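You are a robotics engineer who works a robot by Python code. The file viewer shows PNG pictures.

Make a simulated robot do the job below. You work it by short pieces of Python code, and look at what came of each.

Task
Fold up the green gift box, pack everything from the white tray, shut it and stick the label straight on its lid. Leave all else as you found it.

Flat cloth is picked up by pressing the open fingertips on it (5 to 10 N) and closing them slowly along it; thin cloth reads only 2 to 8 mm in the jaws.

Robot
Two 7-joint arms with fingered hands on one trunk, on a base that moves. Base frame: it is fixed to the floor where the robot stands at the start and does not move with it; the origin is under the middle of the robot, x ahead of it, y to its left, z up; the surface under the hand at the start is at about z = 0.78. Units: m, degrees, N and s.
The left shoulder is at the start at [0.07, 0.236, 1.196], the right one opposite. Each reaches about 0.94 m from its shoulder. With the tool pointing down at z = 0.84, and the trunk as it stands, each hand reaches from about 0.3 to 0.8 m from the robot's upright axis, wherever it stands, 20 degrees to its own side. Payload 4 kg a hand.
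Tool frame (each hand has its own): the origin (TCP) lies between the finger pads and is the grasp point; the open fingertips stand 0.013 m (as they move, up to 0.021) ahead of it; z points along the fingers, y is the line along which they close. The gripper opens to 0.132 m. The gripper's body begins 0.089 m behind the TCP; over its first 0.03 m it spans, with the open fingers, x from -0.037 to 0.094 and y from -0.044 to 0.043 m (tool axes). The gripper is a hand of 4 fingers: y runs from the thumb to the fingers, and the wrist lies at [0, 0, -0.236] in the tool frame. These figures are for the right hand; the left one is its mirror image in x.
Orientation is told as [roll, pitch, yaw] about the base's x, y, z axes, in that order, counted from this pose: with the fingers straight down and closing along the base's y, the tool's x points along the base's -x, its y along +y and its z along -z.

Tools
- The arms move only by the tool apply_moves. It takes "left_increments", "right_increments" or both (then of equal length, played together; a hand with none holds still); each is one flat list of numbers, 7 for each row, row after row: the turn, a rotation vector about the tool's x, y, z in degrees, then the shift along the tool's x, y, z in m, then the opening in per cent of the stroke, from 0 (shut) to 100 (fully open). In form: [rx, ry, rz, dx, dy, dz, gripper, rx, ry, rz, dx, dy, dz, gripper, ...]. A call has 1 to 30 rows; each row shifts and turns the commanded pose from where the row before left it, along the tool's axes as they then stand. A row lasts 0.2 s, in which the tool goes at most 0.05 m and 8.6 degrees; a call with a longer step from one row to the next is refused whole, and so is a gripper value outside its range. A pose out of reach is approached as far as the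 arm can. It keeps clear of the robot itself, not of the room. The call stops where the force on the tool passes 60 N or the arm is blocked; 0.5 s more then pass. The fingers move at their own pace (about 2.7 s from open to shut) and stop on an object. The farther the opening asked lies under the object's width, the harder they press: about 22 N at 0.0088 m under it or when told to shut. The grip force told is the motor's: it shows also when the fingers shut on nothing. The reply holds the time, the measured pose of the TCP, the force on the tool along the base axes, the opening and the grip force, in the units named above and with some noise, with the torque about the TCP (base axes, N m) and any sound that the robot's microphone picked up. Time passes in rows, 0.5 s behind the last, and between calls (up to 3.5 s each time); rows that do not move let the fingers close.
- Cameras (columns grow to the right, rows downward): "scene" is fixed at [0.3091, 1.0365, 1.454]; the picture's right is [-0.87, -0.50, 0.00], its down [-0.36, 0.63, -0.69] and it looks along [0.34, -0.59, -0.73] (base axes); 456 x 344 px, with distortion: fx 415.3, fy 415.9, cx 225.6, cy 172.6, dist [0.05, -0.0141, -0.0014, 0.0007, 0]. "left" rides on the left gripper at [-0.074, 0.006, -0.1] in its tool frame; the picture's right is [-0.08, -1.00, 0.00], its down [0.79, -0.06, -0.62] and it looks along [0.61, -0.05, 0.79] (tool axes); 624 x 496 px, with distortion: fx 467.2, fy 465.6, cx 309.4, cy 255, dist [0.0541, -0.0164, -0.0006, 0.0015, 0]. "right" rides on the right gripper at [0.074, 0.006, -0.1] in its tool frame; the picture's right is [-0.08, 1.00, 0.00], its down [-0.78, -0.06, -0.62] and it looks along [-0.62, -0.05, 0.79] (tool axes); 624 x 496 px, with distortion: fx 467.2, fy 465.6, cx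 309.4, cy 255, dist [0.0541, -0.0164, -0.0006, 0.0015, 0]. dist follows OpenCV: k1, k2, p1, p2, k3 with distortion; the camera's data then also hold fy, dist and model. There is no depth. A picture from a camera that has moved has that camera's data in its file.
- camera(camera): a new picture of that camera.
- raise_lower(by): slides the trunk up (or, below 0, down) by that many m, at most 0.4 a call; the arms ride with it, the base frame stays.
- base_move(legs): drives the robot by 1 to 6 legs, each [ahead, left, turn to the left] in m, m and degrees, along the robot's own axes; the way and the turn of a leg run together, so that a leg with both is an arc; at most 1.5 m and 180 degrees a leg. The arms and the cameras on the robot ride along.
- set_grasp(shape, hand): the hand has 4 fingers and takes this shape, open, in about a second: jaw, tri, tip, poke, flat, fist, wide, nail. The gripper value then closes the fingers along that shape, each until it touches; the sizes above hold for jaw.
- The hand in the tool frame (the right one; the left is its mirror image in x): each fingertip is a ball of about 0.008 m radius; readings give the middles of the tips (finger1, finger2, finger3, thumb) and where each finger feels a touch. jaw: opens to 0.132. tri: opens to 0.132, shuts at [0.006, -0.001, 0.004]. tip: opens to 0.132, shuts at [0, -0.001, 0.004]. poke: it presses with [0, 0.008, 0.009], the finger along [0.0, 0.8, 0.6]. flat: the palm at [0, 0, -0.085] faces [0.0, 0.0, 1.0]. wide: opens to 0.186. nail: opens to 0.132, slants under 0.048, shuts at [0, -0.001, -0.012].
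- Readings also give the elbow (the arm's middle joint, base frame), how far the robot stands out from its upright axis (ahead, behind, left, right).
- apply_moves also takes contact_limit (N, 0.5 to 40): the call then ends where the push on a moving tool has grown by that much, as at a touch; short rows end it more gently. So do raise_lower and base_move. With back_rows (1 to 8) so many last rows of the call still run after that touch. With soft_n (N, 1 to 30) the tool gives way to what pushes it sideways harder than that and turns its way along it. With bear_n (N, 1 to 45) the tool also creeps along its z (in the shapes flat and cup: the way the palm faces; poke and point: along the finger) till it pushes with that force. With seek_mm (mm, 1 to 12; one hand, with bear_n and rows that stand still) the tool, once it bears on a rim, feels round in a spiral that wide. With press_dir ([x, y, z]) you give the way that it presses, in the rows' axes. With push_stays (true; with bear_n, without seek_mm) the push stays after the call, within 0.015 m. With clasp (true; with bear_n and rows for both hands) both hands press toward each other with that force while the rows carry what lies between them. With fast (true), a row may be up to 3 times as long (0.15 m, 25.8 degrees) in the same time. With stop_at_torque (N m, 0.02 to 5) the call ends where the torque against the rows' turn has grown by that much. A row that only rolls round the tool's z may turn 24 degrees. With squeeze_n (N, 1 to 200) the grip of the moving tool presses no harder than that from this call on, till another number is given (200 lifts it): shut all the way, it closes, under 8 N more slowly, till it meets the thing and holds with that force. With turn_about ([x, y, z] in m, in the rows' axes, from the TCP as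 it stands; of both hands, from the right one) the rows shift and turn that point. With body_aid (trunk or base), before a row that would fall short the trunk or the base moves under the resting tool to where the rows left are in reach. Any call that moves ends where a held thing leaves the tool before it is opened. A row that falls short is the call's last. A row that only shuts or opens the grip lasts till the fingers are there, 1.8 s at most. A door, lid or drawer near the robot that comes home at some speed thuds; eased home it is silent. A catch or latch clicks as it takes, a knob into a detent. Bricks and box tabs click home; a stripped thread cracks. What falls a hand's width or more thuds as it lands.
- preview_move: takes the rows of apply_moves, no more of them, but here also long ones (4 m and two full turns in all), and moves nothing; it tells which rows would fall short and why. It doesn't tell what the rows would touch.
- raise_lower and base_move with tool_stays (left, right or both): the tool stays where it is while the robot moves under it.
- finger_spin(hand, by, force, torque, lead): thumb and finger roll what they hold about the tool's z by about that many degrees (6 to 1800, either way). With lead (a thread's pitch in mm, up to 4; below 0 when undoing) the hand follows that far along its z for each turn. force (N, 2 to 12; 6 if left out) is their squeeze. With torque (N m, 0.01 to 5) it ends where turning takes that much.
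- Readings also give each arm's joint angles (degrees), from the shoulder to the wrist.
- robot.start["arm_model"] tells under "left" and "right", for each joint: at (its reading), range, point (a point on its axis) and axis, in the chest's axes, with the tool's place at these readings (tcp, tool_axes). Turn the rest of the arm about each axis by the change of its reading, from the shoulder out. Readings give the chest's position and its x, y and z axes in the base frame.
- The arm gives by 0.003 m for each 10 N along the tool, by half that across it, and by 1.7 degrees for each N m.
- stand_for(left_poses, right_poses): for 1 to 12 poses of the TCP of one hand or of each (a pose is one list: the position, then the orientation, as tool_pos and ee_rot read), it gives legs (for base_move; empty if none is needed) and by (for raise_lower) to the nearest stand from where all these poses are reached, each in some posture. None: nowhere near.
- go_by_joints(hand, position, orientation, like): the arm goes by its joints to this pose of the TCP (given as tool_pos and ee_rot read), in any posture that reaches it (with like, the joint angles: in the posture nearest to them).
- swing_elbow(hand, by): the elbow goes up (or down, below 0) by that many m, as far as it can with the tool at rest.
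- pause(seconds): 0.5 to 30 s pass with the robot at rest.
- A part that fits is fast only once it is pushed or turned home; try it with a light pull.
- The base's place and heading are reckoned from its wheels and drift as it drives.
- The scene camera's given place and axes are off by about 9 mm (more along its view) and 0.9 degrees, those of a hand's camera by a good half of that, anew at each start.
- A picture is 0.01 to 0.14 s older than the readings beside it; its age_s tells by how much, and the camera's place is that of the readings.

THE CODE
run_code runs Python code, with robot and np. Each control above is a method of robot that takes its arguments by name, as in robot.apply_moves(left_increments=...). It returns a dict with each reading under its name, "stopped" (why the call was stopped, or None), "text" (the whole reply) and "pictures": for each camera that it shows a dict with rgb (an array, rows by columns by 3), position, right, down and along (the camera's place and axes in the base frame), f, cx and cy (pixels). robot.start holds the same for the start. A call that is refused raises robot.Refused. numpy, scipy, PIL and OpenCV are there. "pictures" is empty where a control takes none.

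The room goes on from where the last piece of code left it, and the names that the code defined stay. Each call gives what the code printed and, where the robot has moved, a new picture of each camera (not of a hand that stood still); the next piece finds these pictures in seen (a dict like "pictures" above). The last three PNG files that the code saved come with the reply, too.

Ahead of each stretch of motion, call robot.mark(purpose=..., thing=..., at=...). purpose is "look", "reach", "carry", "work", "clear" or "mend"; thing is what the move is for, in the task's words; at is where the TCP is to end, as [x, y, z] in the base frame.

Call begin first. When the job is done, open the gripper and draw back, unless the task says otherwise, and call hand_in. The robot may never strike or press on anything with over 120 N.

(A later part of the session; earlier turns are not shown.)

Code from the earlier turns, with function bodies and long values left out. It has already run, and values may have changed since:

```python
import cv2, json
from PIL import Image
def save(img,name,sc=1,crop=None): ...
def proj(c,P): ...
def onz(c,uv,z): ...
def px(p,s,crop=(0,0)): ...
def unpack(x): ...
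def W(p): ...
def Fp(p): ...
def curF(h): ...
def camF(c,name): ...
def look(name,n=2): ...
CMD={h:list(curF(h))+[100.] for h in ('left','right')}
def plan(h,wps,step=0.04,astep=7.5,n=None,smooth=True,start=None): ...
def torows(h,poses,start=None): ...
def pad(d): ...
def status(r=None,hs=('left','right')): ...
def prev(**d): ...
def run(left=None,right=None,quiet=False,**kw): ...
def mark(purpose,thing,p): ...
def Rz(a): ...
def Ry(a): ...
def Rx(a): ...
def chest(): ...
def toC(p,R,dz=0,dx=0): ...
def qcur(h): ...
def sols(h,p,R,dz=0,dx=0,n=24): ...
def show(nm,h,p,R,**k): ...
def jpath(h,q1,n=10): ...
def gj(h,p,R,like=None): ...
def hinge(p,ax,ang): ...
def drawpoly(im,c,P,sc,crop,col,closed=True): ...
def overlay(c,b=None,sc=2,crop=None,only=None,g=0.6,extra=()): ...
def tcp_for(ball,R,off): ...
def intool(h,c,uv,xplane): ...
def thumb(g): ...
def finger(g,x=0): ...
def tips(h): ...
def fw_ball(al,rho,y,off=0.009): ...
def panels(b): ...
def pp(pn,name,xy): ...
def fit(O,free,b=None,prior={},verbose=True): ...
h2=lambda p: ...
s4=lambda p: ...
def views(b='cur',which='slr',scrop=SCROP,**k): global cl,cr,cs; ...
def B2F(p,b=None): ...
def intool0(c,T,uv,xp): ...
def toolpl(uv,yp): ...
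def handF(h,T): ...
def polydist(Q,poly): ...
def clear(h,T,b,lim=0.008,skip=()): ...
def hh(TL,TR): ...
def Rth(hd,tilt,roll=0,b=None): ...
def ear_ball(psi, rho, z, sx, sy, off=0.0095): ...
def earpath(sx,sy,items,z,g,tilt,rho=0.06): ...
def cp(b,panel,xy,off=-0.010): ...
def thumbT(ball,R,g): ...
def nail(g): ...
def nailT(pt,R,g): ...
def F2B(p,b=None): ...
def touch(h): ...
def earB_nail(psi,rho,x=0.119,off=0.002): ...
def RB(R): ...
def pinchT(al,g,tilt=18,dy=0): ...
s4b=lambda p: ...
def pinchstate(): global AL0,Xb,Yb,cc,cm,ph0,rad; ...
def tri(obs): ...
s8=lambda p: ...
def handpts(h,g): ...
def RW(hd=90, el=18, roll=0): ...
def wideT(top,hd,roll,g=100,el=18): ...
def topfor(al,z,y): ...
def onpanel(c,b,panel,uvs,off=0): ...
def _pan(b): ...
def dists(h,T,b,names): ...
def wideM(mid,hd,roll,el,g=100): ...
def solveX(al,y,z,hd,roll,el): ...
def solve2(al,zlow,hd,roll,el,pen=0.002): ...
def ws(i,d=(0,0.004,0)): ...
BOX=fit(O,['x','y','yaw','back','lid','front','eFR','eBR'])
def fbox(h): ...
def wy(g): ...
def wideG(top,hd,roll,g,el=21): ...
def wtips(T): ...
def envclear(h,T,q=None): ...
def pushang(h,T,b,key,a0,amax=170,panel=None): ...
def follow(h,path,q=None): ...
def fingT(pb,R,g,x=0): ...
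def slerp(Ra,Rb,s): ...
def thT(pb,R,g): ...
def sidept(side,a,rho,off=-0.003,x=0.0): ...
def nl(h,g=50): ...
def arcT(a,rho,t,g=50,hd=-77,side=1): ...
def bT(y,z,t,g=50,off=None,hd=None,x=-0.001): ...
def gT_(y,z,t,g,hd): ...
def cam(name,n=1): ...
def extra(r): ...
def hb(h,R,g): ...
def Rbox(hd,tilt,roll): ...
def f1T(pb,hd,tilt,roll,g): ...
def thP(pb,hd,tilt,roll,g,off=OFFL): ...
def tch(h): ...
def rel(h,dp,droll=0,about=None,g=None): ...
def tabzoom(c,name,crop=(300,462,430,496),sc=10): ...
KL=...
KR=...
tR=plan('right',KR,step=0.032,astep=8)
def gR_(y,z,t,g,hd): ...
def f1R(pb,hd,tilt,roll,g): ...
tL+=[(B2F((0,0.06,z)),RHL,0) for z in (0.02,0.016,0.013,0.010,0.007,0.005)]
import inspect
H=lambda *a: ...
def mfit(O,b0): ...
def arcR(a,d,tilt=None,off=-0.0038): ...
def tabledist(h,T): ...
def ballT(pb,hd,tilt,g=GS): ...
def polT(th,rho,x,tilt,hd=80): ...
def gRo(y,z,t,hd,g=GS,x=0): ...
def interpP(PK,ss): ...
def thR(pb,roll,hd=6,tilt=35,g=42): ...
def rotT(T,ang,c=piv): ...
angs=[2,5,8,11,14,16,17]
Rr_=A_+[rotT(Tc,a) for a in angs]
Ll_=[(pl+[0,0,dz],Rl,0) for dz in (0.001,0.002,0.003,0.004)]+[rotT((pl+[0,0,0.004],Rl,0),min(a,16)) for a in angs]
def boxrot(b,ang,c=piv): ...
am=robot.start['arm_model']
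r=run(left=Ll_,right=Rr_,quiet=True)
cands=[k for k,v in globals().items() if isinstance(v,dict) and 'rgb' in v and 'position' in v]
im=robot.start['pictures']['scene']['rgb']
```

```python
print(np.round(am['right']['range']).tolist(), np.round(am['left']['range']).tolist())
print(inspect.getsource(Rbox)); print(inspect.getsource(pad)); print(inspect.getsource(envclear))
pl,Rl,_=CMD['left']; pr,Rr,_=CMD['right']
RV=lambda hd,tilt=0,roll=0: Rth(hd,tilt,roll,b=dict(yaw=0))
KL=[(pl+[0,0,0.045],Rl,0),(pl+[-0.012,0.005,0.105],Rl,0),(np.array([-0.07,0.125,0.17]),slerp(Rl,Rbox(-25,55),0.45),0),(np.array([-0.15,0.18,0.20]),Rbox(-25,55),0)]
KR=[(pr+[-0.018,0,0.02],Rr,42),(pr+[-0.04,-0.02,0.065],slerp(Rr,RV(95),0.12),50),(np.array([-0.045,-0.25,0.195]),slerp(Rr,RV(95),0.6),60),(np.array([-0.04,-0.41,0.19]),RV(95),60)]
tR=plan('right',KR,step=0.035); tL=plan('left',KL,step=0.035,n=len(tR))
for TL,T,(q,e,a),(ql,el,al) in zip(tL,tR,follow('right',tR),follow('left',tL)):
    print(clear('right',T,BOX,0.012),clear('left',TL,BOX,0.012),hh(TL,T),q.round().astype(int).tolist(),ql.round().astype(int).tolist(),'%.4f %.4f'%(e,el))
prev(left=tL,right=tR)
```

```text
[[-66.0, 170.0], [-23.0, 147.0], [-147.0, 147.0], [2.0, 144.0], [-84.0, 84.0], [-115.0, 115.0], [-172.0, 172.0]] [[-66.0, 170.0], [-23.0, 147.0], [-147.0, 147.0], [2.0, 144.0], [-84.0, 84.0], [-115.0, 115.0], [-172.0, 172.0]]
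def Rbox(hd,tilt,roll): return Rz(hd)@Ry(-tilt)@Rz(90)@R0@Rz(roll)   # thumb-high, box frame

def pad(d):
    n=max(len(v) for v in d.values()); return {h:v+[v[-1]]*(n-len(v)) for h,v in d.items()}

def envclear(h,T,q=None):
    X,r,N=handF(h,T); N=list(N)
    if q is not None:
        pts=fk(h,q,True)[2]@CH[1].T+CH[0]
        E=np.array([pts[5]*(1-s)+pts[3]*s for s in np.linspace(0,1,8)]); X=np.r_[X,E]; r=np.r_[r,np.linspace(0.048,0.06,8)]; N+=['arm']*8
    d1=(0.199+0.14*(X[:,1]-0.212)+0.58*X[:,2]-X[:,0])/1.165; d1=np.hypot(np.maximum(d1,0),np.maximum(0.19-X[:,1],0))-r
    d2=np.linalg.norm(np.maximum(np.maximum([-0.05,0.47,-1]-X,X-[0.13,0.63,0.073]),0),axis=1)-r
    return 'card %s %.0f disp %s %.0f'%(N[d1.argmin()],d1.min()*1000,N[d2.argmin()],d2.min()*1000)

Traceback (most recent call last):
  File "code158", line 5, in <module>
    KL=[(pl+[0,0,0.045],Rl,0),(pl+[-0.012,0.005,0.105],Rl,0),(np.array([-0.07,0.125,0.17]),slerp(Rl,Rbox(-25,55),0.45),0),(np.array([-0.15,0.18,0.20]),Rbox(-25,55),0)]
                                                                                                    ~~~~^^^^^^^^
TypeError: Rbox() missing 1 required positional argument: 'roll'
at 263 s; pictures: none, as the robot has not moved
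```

```python
RWL=Rbox(-25,55,0)
KL=[(pl+[0,0,0.045],Rl,0),(pl+[-0.012,0.005,0.105],Rl,0),(np.array([-0.07,0.125,0.17]),slerp(Rl,RWL,0.45),0),(np.array([-0.15,0.18,0.20]),RWL,0)]
KR=[(pr+[-0.018,0,0.02],Rr,42),(pr+[-0.04,-0.02,0.065],slerp(Rr,RV(95),0.12),50),(np.array([-0.045,-0.25,0.195]),slerp(Rr,RV(95),0.6),60),(np.array([-0.04,-0.41,0.19]),RV(95),60)]
tR=plan('right',KR,step=0.035); tL=plan('left',KL,step=0.035,n=len(tR))
for TL,T,(q,e,a),(ql,el,al) in zip(tL,tR,follow('right',tR),follow('left',tL)):
    print(clear('right',T,BOX,0.012),clear('left',TL,BOX,0.012),hh(TL,T),q.round().astype(int).tolist(),ql.round().astype(int).tolist(),'%.4f %.4f'%(e,el))
prev(left=tL,right=tR)
```

```text
[] [] f3prox-f3prox 52 [114, 10, -123, 116, -66, -23, 42] [100, 29, -114, 101, -58, 8, -2] 0.0000 0.0000
[] [] f3prox-f3mid 61 [118, 13, -119, 119, -69, -17, 46] [102, 30, -111, 103, -61, 11, -1] 0.0000 0.0000
[] [] f3prox-f3mid 74 [120, 16, -118, 121, -71, -12, 49] [105, 32, -109, 105, -64, 13, 0] 0.0000 0.0000
[] [] f3prox-f3prox 100 [123, 21, -117, 124, -71, -7, 52] [108, 35, -108, 112, -65, 9, 1] 0.0000 0.0000
[] [] f3prox-f3prox 138 [125, 26, -117, 127, -72, -3, 54] [110, 38, -108, 120, -65, 4, 1] 0.0000 0.0000
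[] [] f3mid-f3prox 183 [127, 33, -118, 129, -73, 0, 54] [112, 41, -107, 128, -66, -2, 2] 0.0000 0.0000
[] [] sidebox-f3prox 228 [129, 39, -119, 129, -74, 4, 52] [114, 45, -107, 136, -66, -8, 1] 0.0000 0.0000
[] [] f3tip-f3mid 272 [130, 45, -120, 128, -76, 6, 50] [112, 49, -103, 143, -70, -14, 1] 0.0000 0.0000
[] [] f3tip-f3prox 314 [131, 50, -122, 125, -77, 9, 47] [96, 53, -83, 144, -82, -20, -1] 0.0000 0.0342
[] [] f3tip-f3prox 360 [131, 54, -123, 122, -79, 11, 44] [91, 58, -78, 144, -84, -25, -4] 0.0000 0.0766
[] [] f3tip-f3prox 408 [136, 56, -131, 118, -78, 15, 41] [77, 66, -64, 144, -84, -29, -13] 0.0000 0.1200
[] [] f3tip-f1prox 457 [135, 59, -130, 112, -81, 17, 37] [57, 94, -54, 144, -55, -34, -43] 0.0000 0.2156
[] [] f3tip-f1mid 504 [138, 59, -138, 106, -80, 20, 33] [110, 147, -112, 144, -48, -15, -94] 0.0000 0.3085
13 rows: left hand would fall short: row 9, 10, 11, 12, 13 (row 9: joint 4 at its end (1 is at the shoulder); short by 0.015 m and 6.0 degrees; the last pose is in reach with the trunk moved by 0.2 m; with body_aid the robot looks for a place from which the rows are in reach)
left fingertips at the last pose, as now bent (base frame): [[0.428, 0.394, 0.986], [0.42, 0.372, 0.971], [0.421, 0.348, 0.989], [0.421, 0.372, 0.982]]
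right fingertips at the last pose, as now bent (base frame): [[0.644, -0.143, 0.967], [0.666, -0.136, 0.967], [0.688, -0.129, 0.967], [0.691, -0.204, 0.968]]
at 263 s; pictures: scene
```

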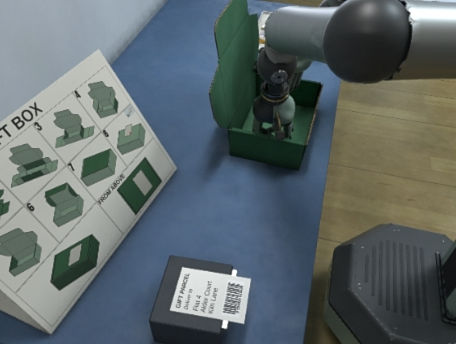

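```python
RWL=Rbox(-45,38,15)
KL=[(pl+[0,0,0.045],Rl,0),(pl+[-0.005,0.012,0.10],Rl,0),(np.array([-0.055,0.16,0.135]),slerp(Rl,RWL,0.5),0),(np.array([-0.125,0.225,0.125]),RWL,0)]
KR=[(pr+[-0.018,0,0.02],Rr,42),(pr+[-0.04,-0.025,0.055],slerp(Rr,RV(95),0.12),50),(np.array([-0.035,-0.26,0.17]),slerp(Rr,RV(95),0.6),60),(np.array([-0.035,-0.42,0.165]),RV(95),60)]
tR=plan('right',KR,step=0.035); tL=plan('left',KL,step=0.035,n=len(tR))
for TL,T,(q,e,a),(ql,el,al) in zip(tL,tR,follow('right',tR),follow('left',tL)):
    print(clear('right',T,BOX,0.015),clear('left',TL,BOX,0.015),hh(TL,T),q.round().astype(int).tolist(),ql.round().astype(int).tolist(),'%.4f %.4f'%(e,el),envclear('left',TL,ql))
prev(left=tL,right=tR)
```

```text
[] [] f3prox-f3mid 50 [114, 10, -123, 116, -66, -23, 42] [100, 29, -114, 101, -58, 9, -2] 0.0000 0.0000 card thprox 173 disp cam 279
[] [] f3prox-f3prox 66 [117, 13, -120, 119, -69, -17, 46] [104, 31, -111, 103, -62, 12, -1] 0.0000 0.0000 card thprox 192 disp cam 287
[] [] f3prox-f3prox 94 [119, 18, -119, 122, -70, -13, 49] [106, 34, -110, 106, -64, 12, -2] 0.0000 0.0000 card thprox 205 disp cam 287
[] [] f3prox-f3prox 133 [121, 22, -118, 125, -71, -10, 51] [108, 37, -110, 112, -64, 9, -8] 0.0000 0.0000 card thprox 216 disp cam 278
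[] [] f3mid-f3prox 179 [123, 28, -119, 127, -72, -6, 52] [109, 41, -110, 117, -64, 5, -14] 0.0000 0.0000 card thprox 229 disp cam 269
[] [] sidebox-f3prox 224 [124, 35, -120, 128, -72, -3, 51] [110, 45, -110, 123, -63, 1, -20] 0.0000 0.0000 card thprox 244 disp cam 258
[] [] sidebox-f3prox 273 [125, 41, -120, 128, -74, 0, 50] [110, 50, -109, 128, -63, -3, -28] 0.0000 0.0000 card thtip 255 disp cam 248
[] [] f3tip-f3mid 324 [126, 47, -121, 126, -75, 3, 47] [109, 56, -108, 133, -62, -6, -36] 0.0000 0.0000 card thtip 266 disp cam 238
[] [] thprox-f3prox 369 [126, 51, -122, 123, -77, 5, 44] [108, 62, -108, 137, -61, -10, -46] 0.0000 0.0000 card f1tip 276 disp cam 229
[] [] thprox-f3prox 413 [126, 56, -123, 119, -79, 8, 41] [106, 69, -106, 141, -59, -12, -57] 0.0000 0.0000 card f1tip 286 disp cam 221
[] [] thprox-f3prox 459 [127, 59, -123, 115, -81, 10, 38] [101, 77, -104, 144, -57, -14, -71] 0.0000 0.0021 card f1tip 296 disp cam 214
[] [] thprox-f3prox 509 [132, 60, -132, 110, -79, 14, 35] [96, 85, -101, 144, -53, -14, -86] 0.0000 0.0196 card f1tip 307 disp cam 208
[] [] thprox-f1prox 557 [135, 60, -139, 104, -77, 18, 32] [93, 93, -102, 144, -47, -12, -102] 0.0000 0.0302 card f1tip 318 disp cam 202
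13 rows: left hand would fall short: row 12, 13 (row 12: joint 4 at its end (1 is at the shoulder); short by 0.018 m and 8.0 degrees; the last pose is in reach with the trunk moved by 0.05 m; with body_aid the robot looks for a place from which the rows are in reach)
left fingertips at the last pose, as now bent (base frame): [[0.451, 0.436, 0.914], [0.43, 0.426, 0.896], [0.422, 0.4, 0.908], [0.433, 0.422, 0.907]]
right fingertips at the last pose, as now bent (base frame): [[0.651, -0.152, 0.942], [0.673, -0.145, 0.942], [0.695, -0.137, 0.942], [0.698, -0.213, 0.943]]
at 263 s; pictures: scene
```

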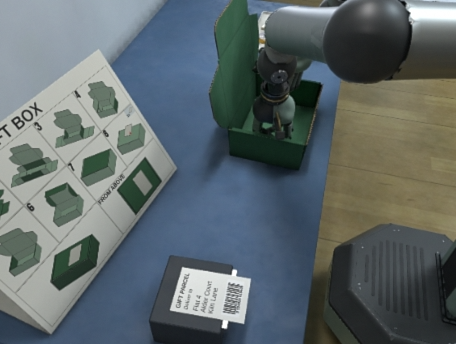

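```python
RWL=Rbox(-35,18,10)
KL=[(pl+[0,0,0.045],Rl,0),(pl+[-0.005,0.012,0.10],Rl,0),(np.array([-0.045,0.16,0.13]),slerp(Rl,RWL,0.5),0),(np.array([-0.095,0.235,0.115]),RWL,0)]
tL=plan('left',KL,step=0.035,n=len(tR))
fl=follow('left',tL); print([round(e,4) for q,e,a in fl],fl[-1][0].round(),[clear('left',T,BOX,0.015) for T in tL])
if max(e for q,e,a in fl)<0.001:
    mark('reach','items on the white tray',tR[-1][0])
    r=run(left=tL,right=tR); cr=look('right',3); save(overlay(cr,None,2,g=0.8),'r.png'); views(BOX,'s')
```

```text
[np.float64(0.0), np.float64(0.0), np.float64(0.0), np.float64(0.0), np.float64(0.0), np.float64(0.0), np.float64(0.0), np.float64(0.0), np.float64(0.0), np.float64(0.0), np.float64(0.0), np.float64(0.0), np.float64(0.0)] [ 109.   67. -110.  138.  -68.   -7.  -66.] [[], [], [], [], [], [], [], [], [], [], [], [], []]
left p [-0.0969  0.2319  0.116 ] err [-0.0019 -0.0031  0.001 ] 0.7deg F [ 0.5 -0.7  0.3] w 0.0 gf 21.8 q [120, 65, -123, 139, -62, -6, -64]
right p [-0.0366 -0.4214  0.165 ] err [-0.0016 -0.0014 -0.    ] 0.3deg F [0.7 0.6 0.6] w 0.0774 gf 0.0 q [132, 62, -133, 104, -81, 16, 31]
t 267.1 stopped None ["left joints allow a turn about the tool's z of: [110.0, -230.0]", "right joints allow a turn about the tool's z of: [140.0, -200.0]"]
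at 269 s; pictures: scene, right, left, r.png, s.png
```

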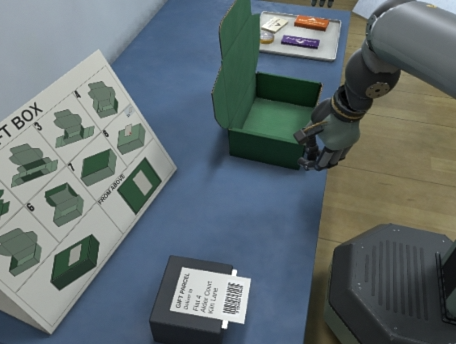

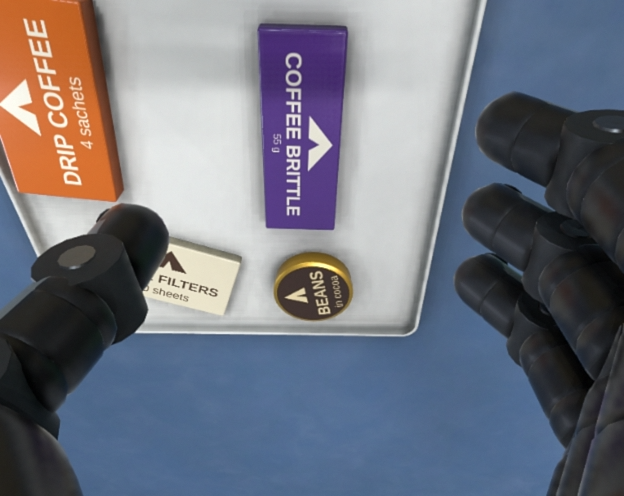

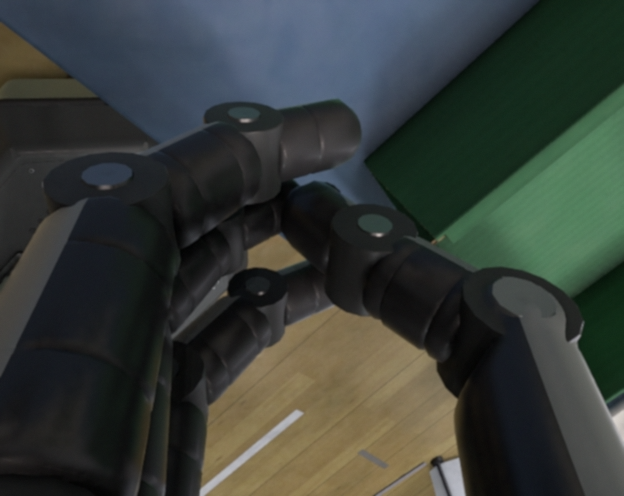

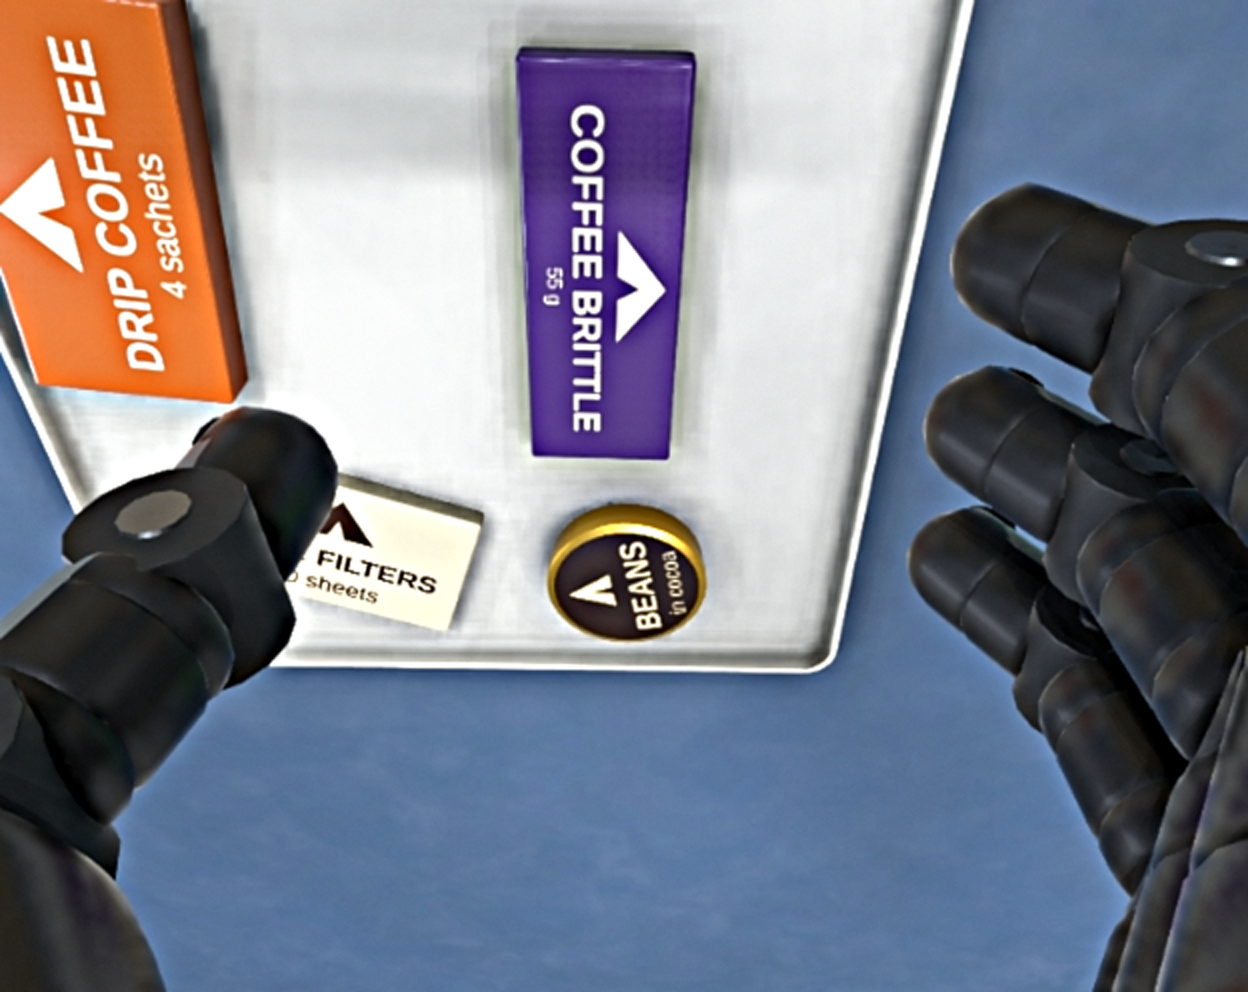

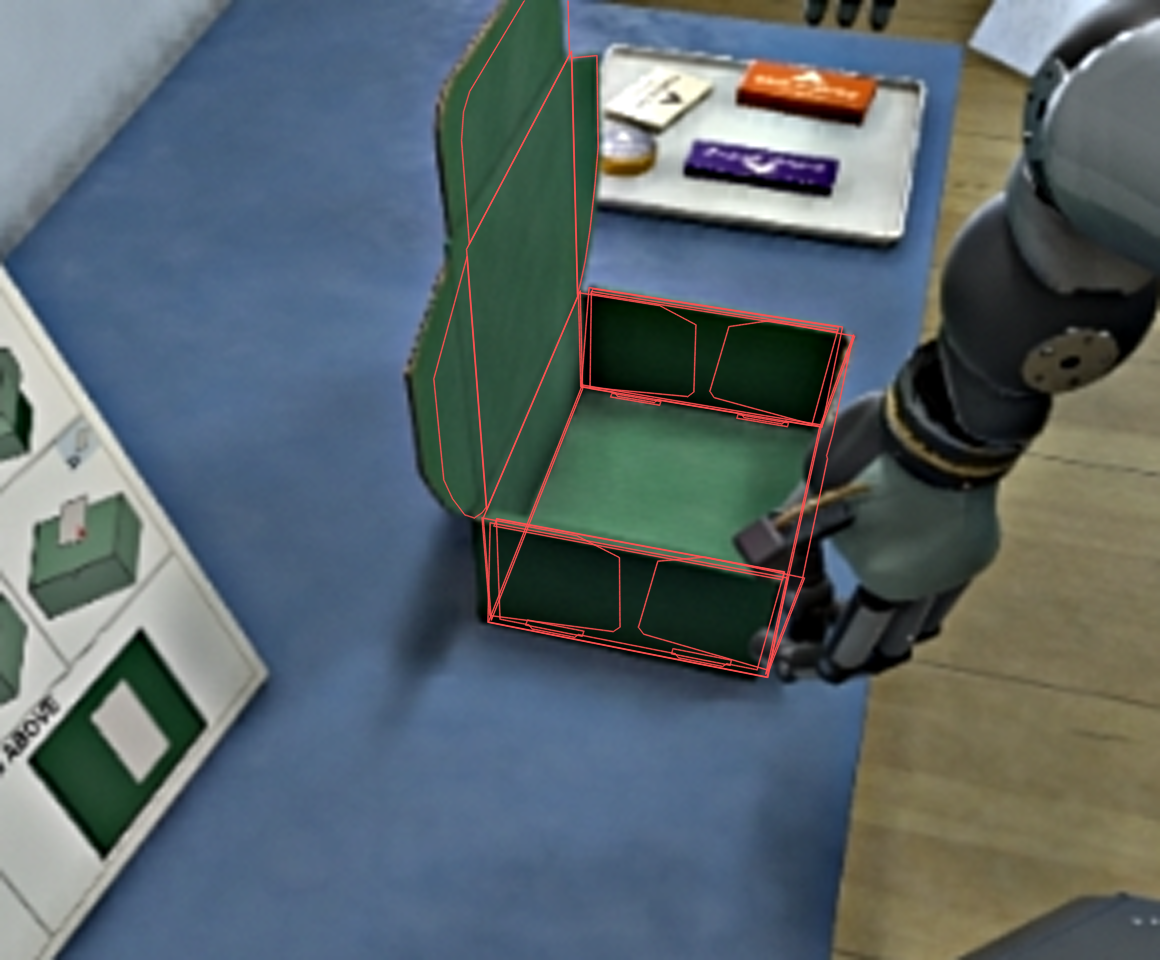

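```python
cT=cr; csT=look('scene',8)
TC=(255,5,345,70); save(overlay(csT,None,12,TC,g=1.0),'s.png')
s12=lambda p:px(p,12,TC[:2])
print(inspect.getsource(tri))
for nm,a,b_ in (('purple far+Y',(669,459),(685,162)),('purple far-Y',(533,457),(693,141)),('purple near+Y',(696,58),(834,178)),('purple near-Y',(517,55),(838,158)),('orange far+Y',(232,403),(738,89)),('orange far-Y',(38,384),(750,63)),('orange bot',(247,380),(738,104)),('filt near+Y',(483,520),(661,126)),('filt far+Y',(447,630),(607,108))):
    print(nm,tri([cT,csT],[h2(a),s4(b_)]))
```

```text
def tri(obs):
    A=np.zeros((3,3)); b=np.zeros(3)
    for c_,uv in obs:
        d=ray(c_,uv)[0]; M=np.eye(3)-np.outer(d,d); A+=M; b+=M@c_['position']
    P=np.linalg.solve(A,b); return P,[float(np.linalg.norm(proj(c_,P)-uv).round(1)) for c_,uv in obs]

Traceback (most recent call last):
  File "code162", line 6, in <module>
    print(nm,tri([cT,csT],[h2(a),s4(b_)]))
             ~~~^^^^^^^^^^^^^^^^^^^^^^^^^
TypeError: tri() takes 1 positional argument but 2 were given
at 272 s; pictures: s.png
```

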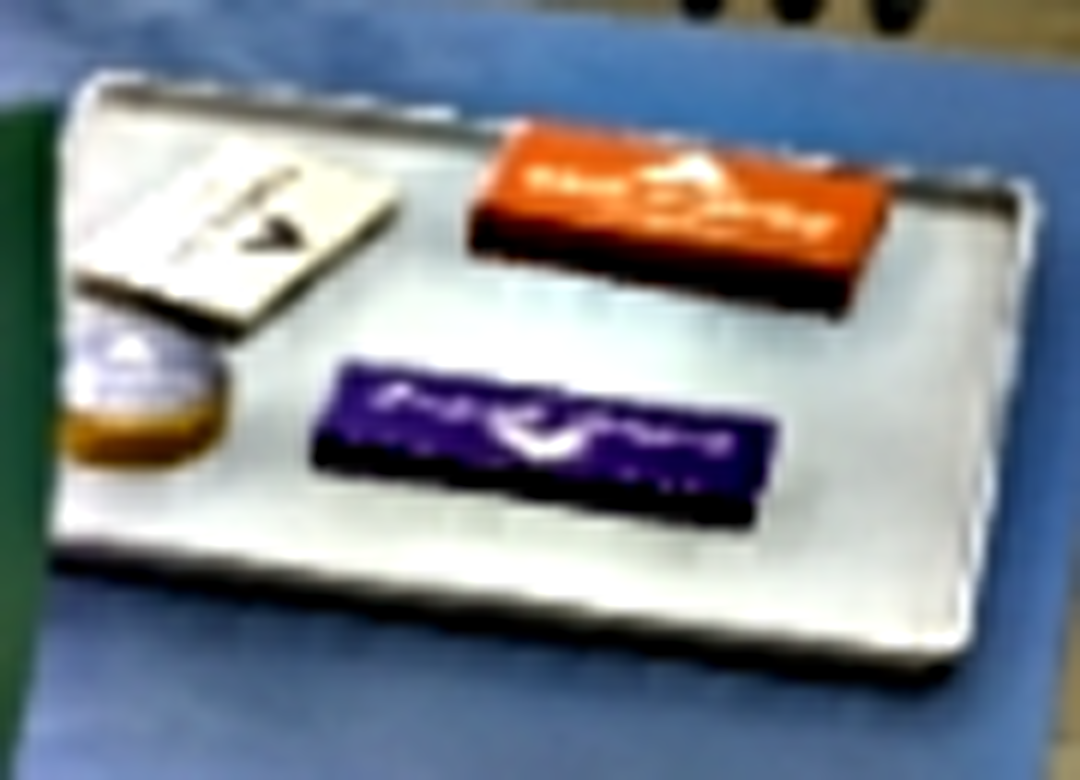

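```python
for nm,a,b_ in (('purple far+Y',(669,459),(313,432)),('purple far-Y',(533,457),(342,360)),('purple near+Y',(696,58),(762,492)),('purple near-Y',(517,55),(782,416)),('orange far+Y',(232,403),(470,207)),('orange far-Y',(38,384),(518,118)),('orange near+Y',(163,3),(852,270)),('orange bot',(247,380),(470,254)),('filt near+Y',(483,520),(238,320)),('filt far+Y',(447,630),(75,270))):
    P,e=tri([(cT,h2(a)),(csT,s12(b_))]); print(nm,P.round(4),e)
print('tray',onz(cT,H((828,668),(973,0),(270,668),(0,355),(82,520)),0.011).round(4))
print('tray s',onz(csT,np.array([s12(p) for p in ((95,75),(1035,185),(965,655))]),0.011).round(4))
print('tin',onz(cT,H((549,580),(706,583),(626,641),(630,526)),0.019).round(4), onz(cT,H((633,503)),0.0).round(4))
print('filt',onz(csT,np.array([s12(p) for p in ((235,135),(402,185),(238,320),(75,270))]),0.009).round(4))
for nm,a,b_ in (('purple',(313,432),(313,466)),('purple',(762,492),(757,526)),('orange',(470,207),(470,254)),('orange',(852,270),(843,316)),('filt',(238,320),(238,343)),('tin',(140,420),(140,468))):
    B0=onz(csT,s12(b_),0.0)[0]; zs=np.linspace(0,0.04,81); d=[abs(proj(csT,B0+[0,0,z])[1]-s12(a)[1]) for z in zs]; print(nm,B0.round(4),'h',zs[np.argmin(d)])
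```

```text
purple far+Y [ 0.0639 -0.4078  0.0138] [1.2, 0.2]
purple far-Y [ 0.0639 -0.4519  0.0131] [0.4, 0.1]
purple near+Y [-0.0558 -0.4065  0.0152] [0.0, 0.0]
purple near-Y [-0.0561 -0.45    0.015 ] [0.5, 0.1]
orange far+Y [ 0.043  -0.5426  0.0178] [0.5, 0.1]
orange far-Y [ 0.0373 -0.5979  0.0198] [1.4, 0.2]
orange near+Y [-0.0658 -0.5307  0.0194] [0.4, 0.0]
orange bot [ 0.0416 -0.5419  0.0049] [0.5, 0.1]
filt near+Y [ 0.0953 -0.4715  0.0096] [2.6, 0.5]
filt far+Y [ 0.1466 -0.4887  0.0104] [0.3, 0.1]
tray [[ 0.1623 -0.3415  0.011 ]
 [-0.0676 -0.342   0.011 ]
 [ 0.1684 -0.5602  0.011 ]
 [ 0.0318 -0.6113  0.011 ]
 [ 0.0953 -0.6086  0.011 ]]
tray s [[ 0.1666 -0.6122  0.011 ]
 [-0.1115 -0.616   0.011 ]
 [-0.115  -0.3446  0.011 ]]
tin [[ 0.112  -0.4479  0.019 ]
 [ 0.112  -0.3927  0.019 ]
 [ 0.1417 -0.4203  0.019 ]
 [ 0.087  -0.4198  0.019 ]] [[ 0.0916 -0.4188  0.    ]]
filt [[ 0.1193 -0.5888  0.009 ]
 [ 0.0663 -0.5704  0.009 ]
 [ 0.0972 -0.4754  0.009 ]
 [ 0.1473 -0.492   0.009 ]]
purple [ 0.0645 -0.4166  0.    ] h 0.01
purple [-0.056 -0.417  0.   ] h 0.01
orange [ 0.0423 -0.5518  0.    ] h 0.014
orange [-0.0658 -0.543   0.    ] h 0.0135
filt [ 0.0971 -0.4801  0.    ] h 0.006500000000000001
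tin [ 0.1097 -0.4024  0.    ] h 0.014
at 272 s; pictures: none, as the robot has not moved
```

```python
ITEM=dict(purple=dict(c=(0.004,-0.429),L=0.120,W=0.044,H=0.0105,a=-0.7),orange=dict(c=(-0.0143,-0.5643),L=0.1095,W=0.0556,H=0.0145,a=-6.2),filters=dict(c=(0.1075,-0.531),L=0.102,W=0.054,H=0.0065,a=73.5),tin=dict(c=(0.114,-0.420),L=0.055,W=0.055,H=0.015,a=0))
ZT=0.004
def rect(it,z0=ZT):
    c=np.r_[it['c'],z0+it['H']]; Q=Rz(it['a']); return np.array([c+Q@[sx*it['L']/2,sy*it['W']/2,0] for sx,sy in ((1,1),(1,-1),(-1,-1),(-1,1))])
save(overlay(cT,None,2,g=1.0,extra=[rect(v) for v in ITEM.values()]),'r.png')
BC=(200,0,345,180); save(overlay(csT,None,7,BC,g=0.55),'s.png')
for g in (33,42,50,85,100):
    X,r_,N=handpts(g) if 'g' in inspect.signature(handpts).parameters and len(inspect.signature(handpts).parameters)<3 and list(inspect.signature(handpts).parameters)[0]=='g' else handpts('right',g)
    m=X[:,2]>-0.07; print(g,'y extent',(X[m,1]-r_[m]).min().round(4),(X[m,1]+r_[m]).max().round(4),'x',(X[m,0]-r_[m]).min().round(4),(X[m,0]+r_[m]).max().round(4))
for nm,T in (('purple',(B2F((-0.022,0.025,0.017)),Rth(180,0),44)),('orange',(B2F((0.036,0.02,0.017)),Rth(90,0),95)),('tin',(B2F((0.0,-0.072,0.017)),Rth(180,0),52))):
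    print(nm,clear('right',T,BOX,0.02),hh(CMD['left'],T))
```

```text
Traceback (most recent call last):
  File "code164", line 8, in <module>
    X,r_,N=handpts(g) if 'g' in inspect.signature(handpts).parameters and len(inspect.signature(handpts).parameters)<3 and list(inspect.signature(handpts).parameters)[0]=='g' else handpts('right',g)
    ^^^^^^
ValueError: not enough values to unpack (expected 3, got 2)
at 272 s; pictures: r.png, s.png
```

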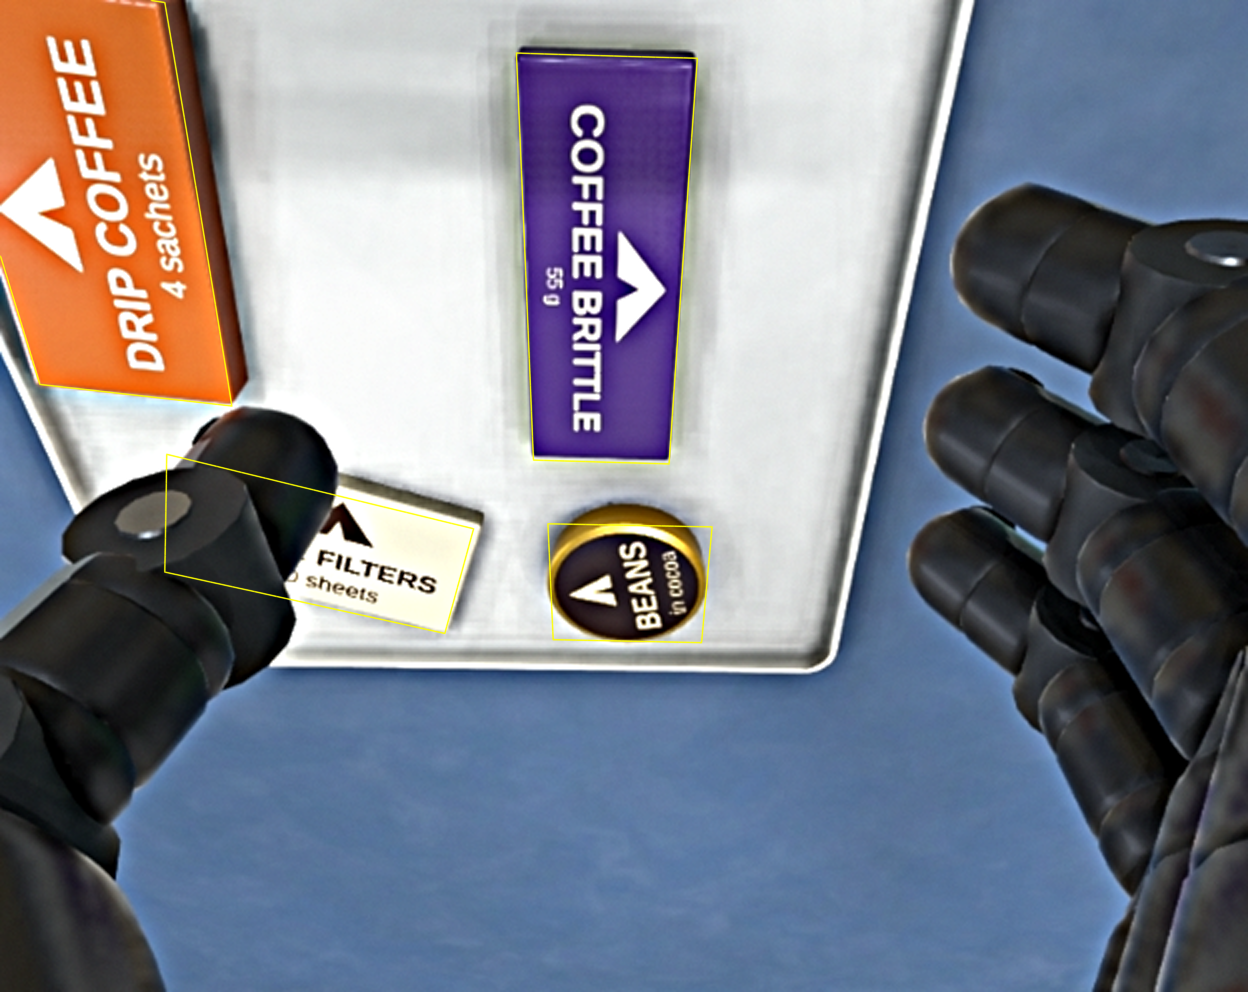

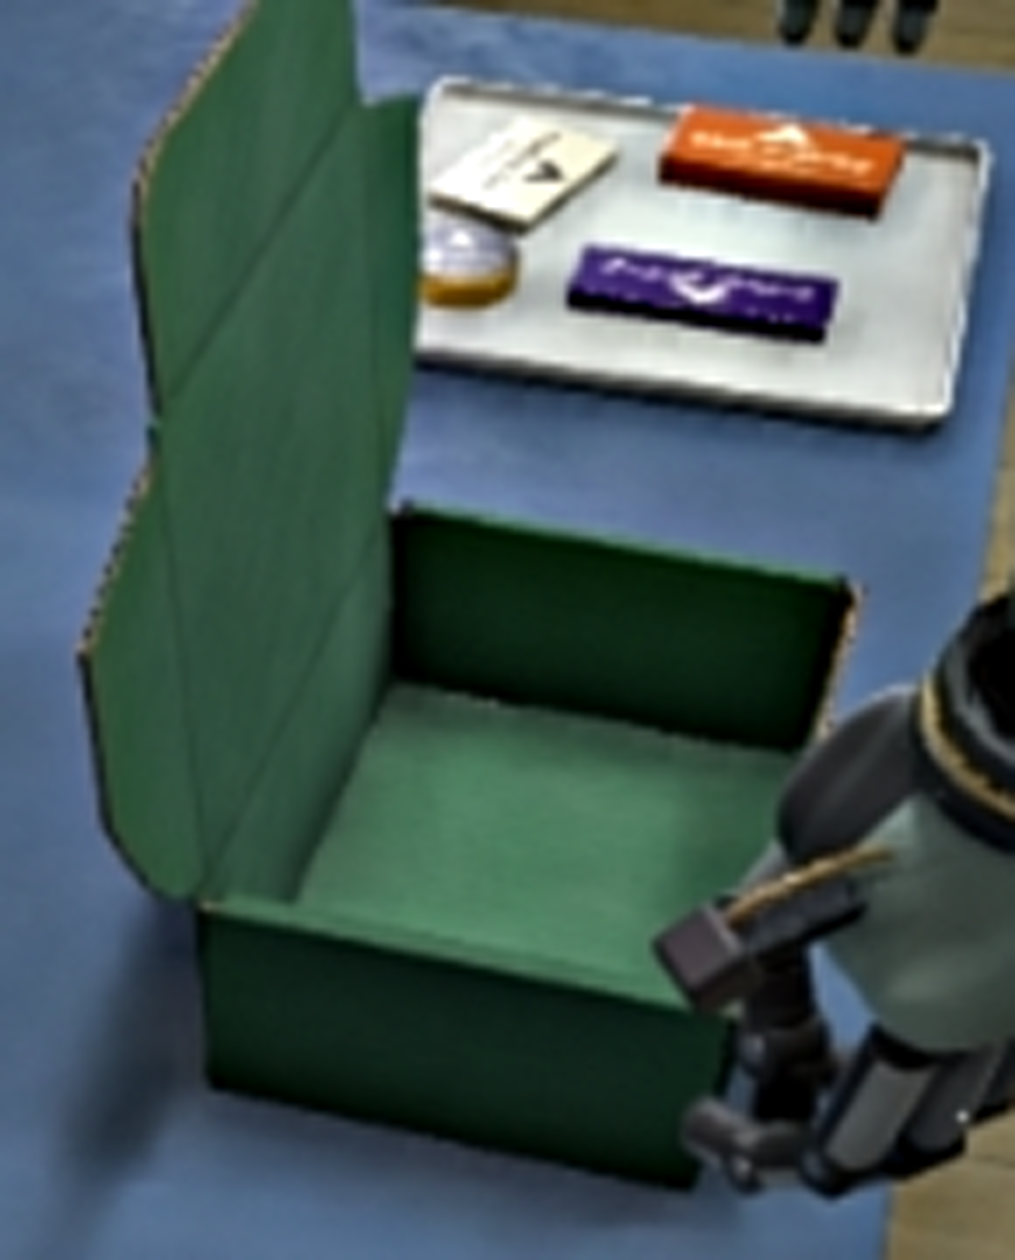

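```python
s7=lambda p:px(p,7,BC[:2])
O=[(csT,'base',(0.0845,0.129),s7((212,1085))),(csT,'base',(-0.0845,0.129),s7((692,1187))),(csT,'base',(0.083,-0.118),s7((397,682))),
(csT,'dL',(0.2904,0.1832),s7((90,652))),(csT,'lid',(0.322,0.1157),s7((157,425))),(csT,'lid',(0.322,-0.1157),s7((365,107))),(csT,'dR',(0.2904,-0.1832),s7((418,97))),
(csT,'lid',(0.1595,0.1157),s7((205,893))),(csT,'front',(-0.1587,-0.1232),s7((858,592))),(csT,'sR',(-0.0835,-0.204),s7((845,578))),(csT,'sR',(0.0835,-0.204),s7((410,503)))]
b=fit(O,['x','y','yaw','back','lid','front'],prior={'back':(84,1)}); BOX.update(b); Xb=Rz(BOX['yaw'])[:,0]; Yb=Rz(BOX['yaw'])[:,1]
ITEM['filters']['c']=(0.1062,-0.5295)
for g in (33,42,50,85,100):
    X,r_,N=handF('right',(np.zeros(3),np.eye(3),g))
    m=X[:,2]>-0.07; print(g,'y extent',(X[m,1]-r_[m]).min().round(4),(X[m,1]+r_[m]).max().round(4),'x',(X[m,0]-r_[m]).min().round(4),(X[m,0]+r_[m]).max().round(4))
for nm,T in (('purple',(B2F((-0.022,0.025,0.017)),Rth(180,0),44)),('orange',(B2F((0.036,0.02,0.017)),Rth(90,0),95)),('tin',(B2F((0.0,-0.072,0.017)),Rth(180,0),52))):
    print(nm,clear('right',T,BOX,0.02),hh(CMD['left'],T))
```

```text
{'x': 0.0006, 'y': 0.0234, 'yaw': -2.3, 'back': 84.0, 'lid': -0.3, 'front': 86.2} res [1.1 1.4 0.8 0.4 0.5 2.9 0.2 1.1 0.2 0.9 0.1]
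33 y extent -0.0634 0.0625 x -0.0348 0.0348
42 y extent -0.0658 0.0659 x -0.0348 0.0348
50 y extent -0.0672 0.0675 x -0.0348 0.0348
85 y extent -0.074 0.0798 x -0.0348 0.0348
100 y extent -0.084 0.0875 x -0.0348 0.0348
purple ['base:f1tip 4i', 'front:f1prox -2i', 'table:f1tip 6'] thprox-sidebox 111
orange ['base:f1tip 4i', 'back:f3tip 16i', 'lid:sidebox 4i', 'eBL:f3mid 17i', 'iL:f3mid 16o', 'table:f1tip 6'] thprox-cam 138
tin ['base:f1tip 4i', 'front:f1prox 18i', 'eFR:f1prox 16i', 'mR:f1prox 14o', 'iR:f1prox 14o', 'table:f1tip 6'] thprox-sidebox 208
at 272 s; pictures: none, as the robot has not moved
```

```python
OFR=np.array([0.0016,0.0014,0])
it=ITEM['purple']; c0=np.r_[it['c'],0]+OFR; Rg=RV(90+it['a'])
tr=plan('right',[(c0+[-0.008,0.002,0.085],slerp(CMD['right'][1],Rg,0.8),45),(c0+[0,0,0.045],Rg,45),(c0+[0,0,0.027],Rg,45)],step=0.03)
mark('reach','purple bar on the white tray',c0+[0,0,0.018])
r=run(right=tr,quiet=True)
r=run(right=[(c0+[0,0,z],Rg,45) for z in (0.024,0.021,0.019,0.017,0.015,0.013)],contact_limit=2.0,quiet=True); status(r,('right',)); print(tips('right').round(4),r.get('right_touch'))
cr=look('right',2); save(overlay(cr,None,2,g=1.0,extra=[rect(v) for v in ITEM.values()]),'r.png')
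```

```text
right p [ 0.0049 -0.4285  0.0167] err [0. 0. 0.] 0.0deg F [ 1.1 -0.1  0.4] w 0.0598 gf 0.1 q [104, 58, -125, 91, -66, 7, 32]
t 275.2 stopped stopped in row 6 (right hand): the force on the tool changed by as much as was asked; the commanded pose now lies on the row's line, as far along as the tool got ['right_touch: [[0.0259, 0.0394, 0.0147], -, -, -]', "right joints allow a turn about the tool's z of: [140.0, -210.0]", "stopped in row 6 (right hand): the force on the tool changed by as much as was asked; the commanded pose now lies on the row's line, as far along as the tool got"]
[[-0.0173 -0.3904  0.012 ]
 [ 0.0048 -0.3907  0.0119]
 [ 0.0284 -0.3911  0.0117]
 [ 0.0047 -0.468   0.0132]] [[0.0259, 0.0394, 0.0147], None, None, None]
at 276 s; pictures: scene, right, r.png
```

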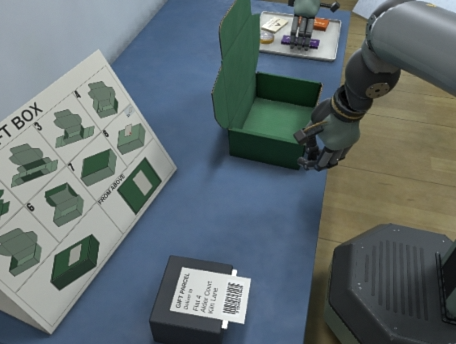

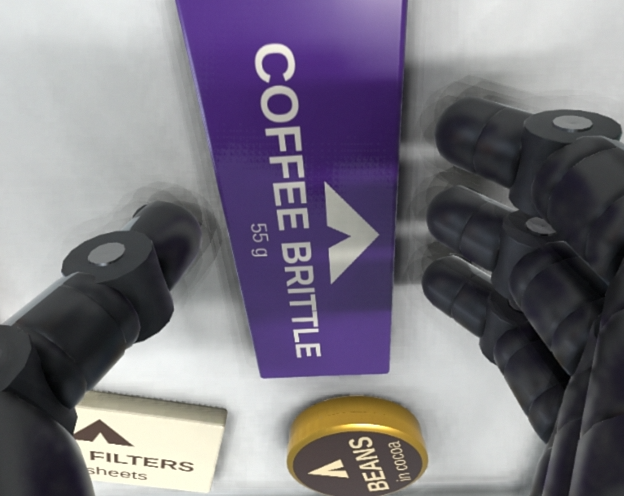

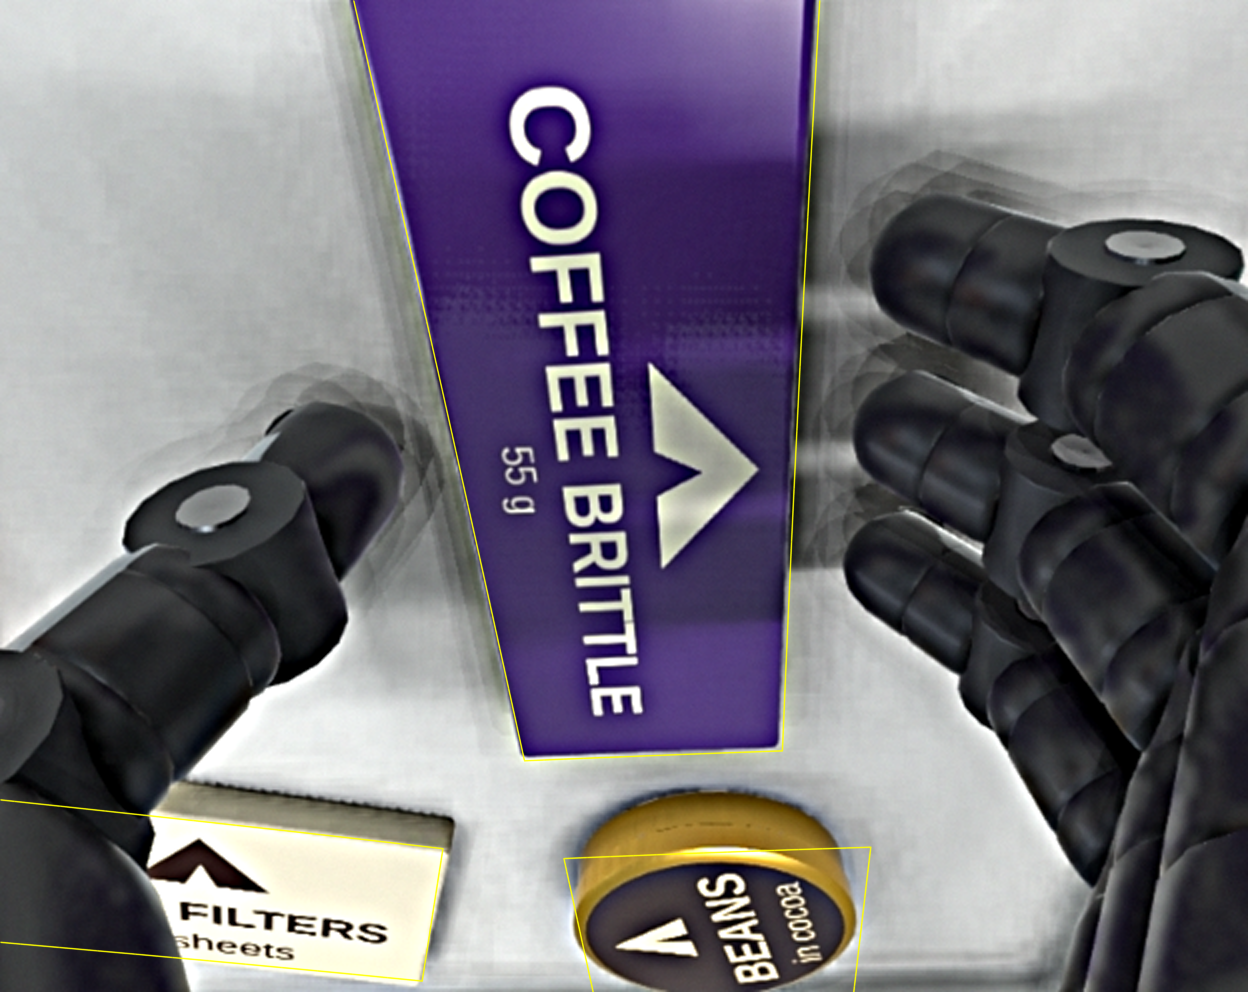

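```python
ZT=0.002
for k,h_ in (('purple',0.0125),('orange',0.017),('filters',0.008),('tin',0.017)): ITEM[k]['H']=h_
def grip(sq,h='right',dz=0.0005):
    p,R,g=CMD[h]; r=run(**{h:[(p+[0,0,dz],R,0)]*max(3,int((g-20)/30)+3)},squeeze_n=sq,quiet=True)
    print('grip w',r[h+'_width'],'gf',r[h+'_grasp_force'],'F',fbox(h),r.get(h+'_touch'),r['stopped']); return r
mark('reach','purple bar on the white tray',CMD['right'][0])
r=grip(10)
p,R,g=CMD['right']; Rp=Rth(180,6); pp_=B2F((-0.025,0.025,0))+OFR
K_=[(p+[0,0,0.02],R,0),(p+[-0.003,0.012,0.065],slerp(R,Rp,0.05),0),(np.array([-0.02,-0.27,0.135]),slerp(R,Rp,0.45),0),(np.array([-0.028,-0.08,0.14]),slerp(R,Rp,0.88),0),(pp_+[0,-0.01,0.115],Rp,0)]
trc=[(p+[0,0,0.007],R,0)]+plan('right',K_,step=0.035,start=(p+[0,0,0.007],R,0))
for T,(q,e,a) in zip(trc,follow('right',trc)): 
    c_=clear('right',(T[0],T[1],35),BOX,0.02)
    if c_ or e>1e-4: print(T[0].round(3),c_,e)
print(hh(CMD['left'],trc[-1]))
if 0.036<r['right_width']<0.048 and r['right_grasp_force']>4:
    mark('carry','purple bar',pp_+[0,0,0.018])
    r=run(right=trc,quiet=True); status(r,('right',)); views(BOX,'sr')
```

```text
grip w 0.04 gf 9.6 F [-0.1  0.   0. ] [[0.023, 0.022, 0.0054], [-0.0004, 0.0221, 0.0062], [-0.0234, 0.0219, 0.0046], [0.0002, -0.0233, 0.0039]] None
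[ 0.005 -0.429  0.024] ['table:f1tip 13'] 2.0770370905276122e-16
thprox-f3prox 127
right p [-0.0204  0.0417  0.1118] err [ 0.0014  0.0009 -0.0032] 0.2deg F [-0.5 -0.2 -0.4] w 0.0407 gf 10.2 q [110, 0, -115, 86, -67, 28, -2]
t 282.2 stopped None ['right_touch: [[0.0231, 0.0217, 0.0045], [-0.0002, 0.0216, 0.0051], [-0.0231, 0.0223, 0.0053], [-0.0001, -0.0239, 0.004]]', "right joints allow a turn about the tool's z of: [180.0, -190.0]"]
at 284 s; pictures: scene, right, s.png, r.png
```

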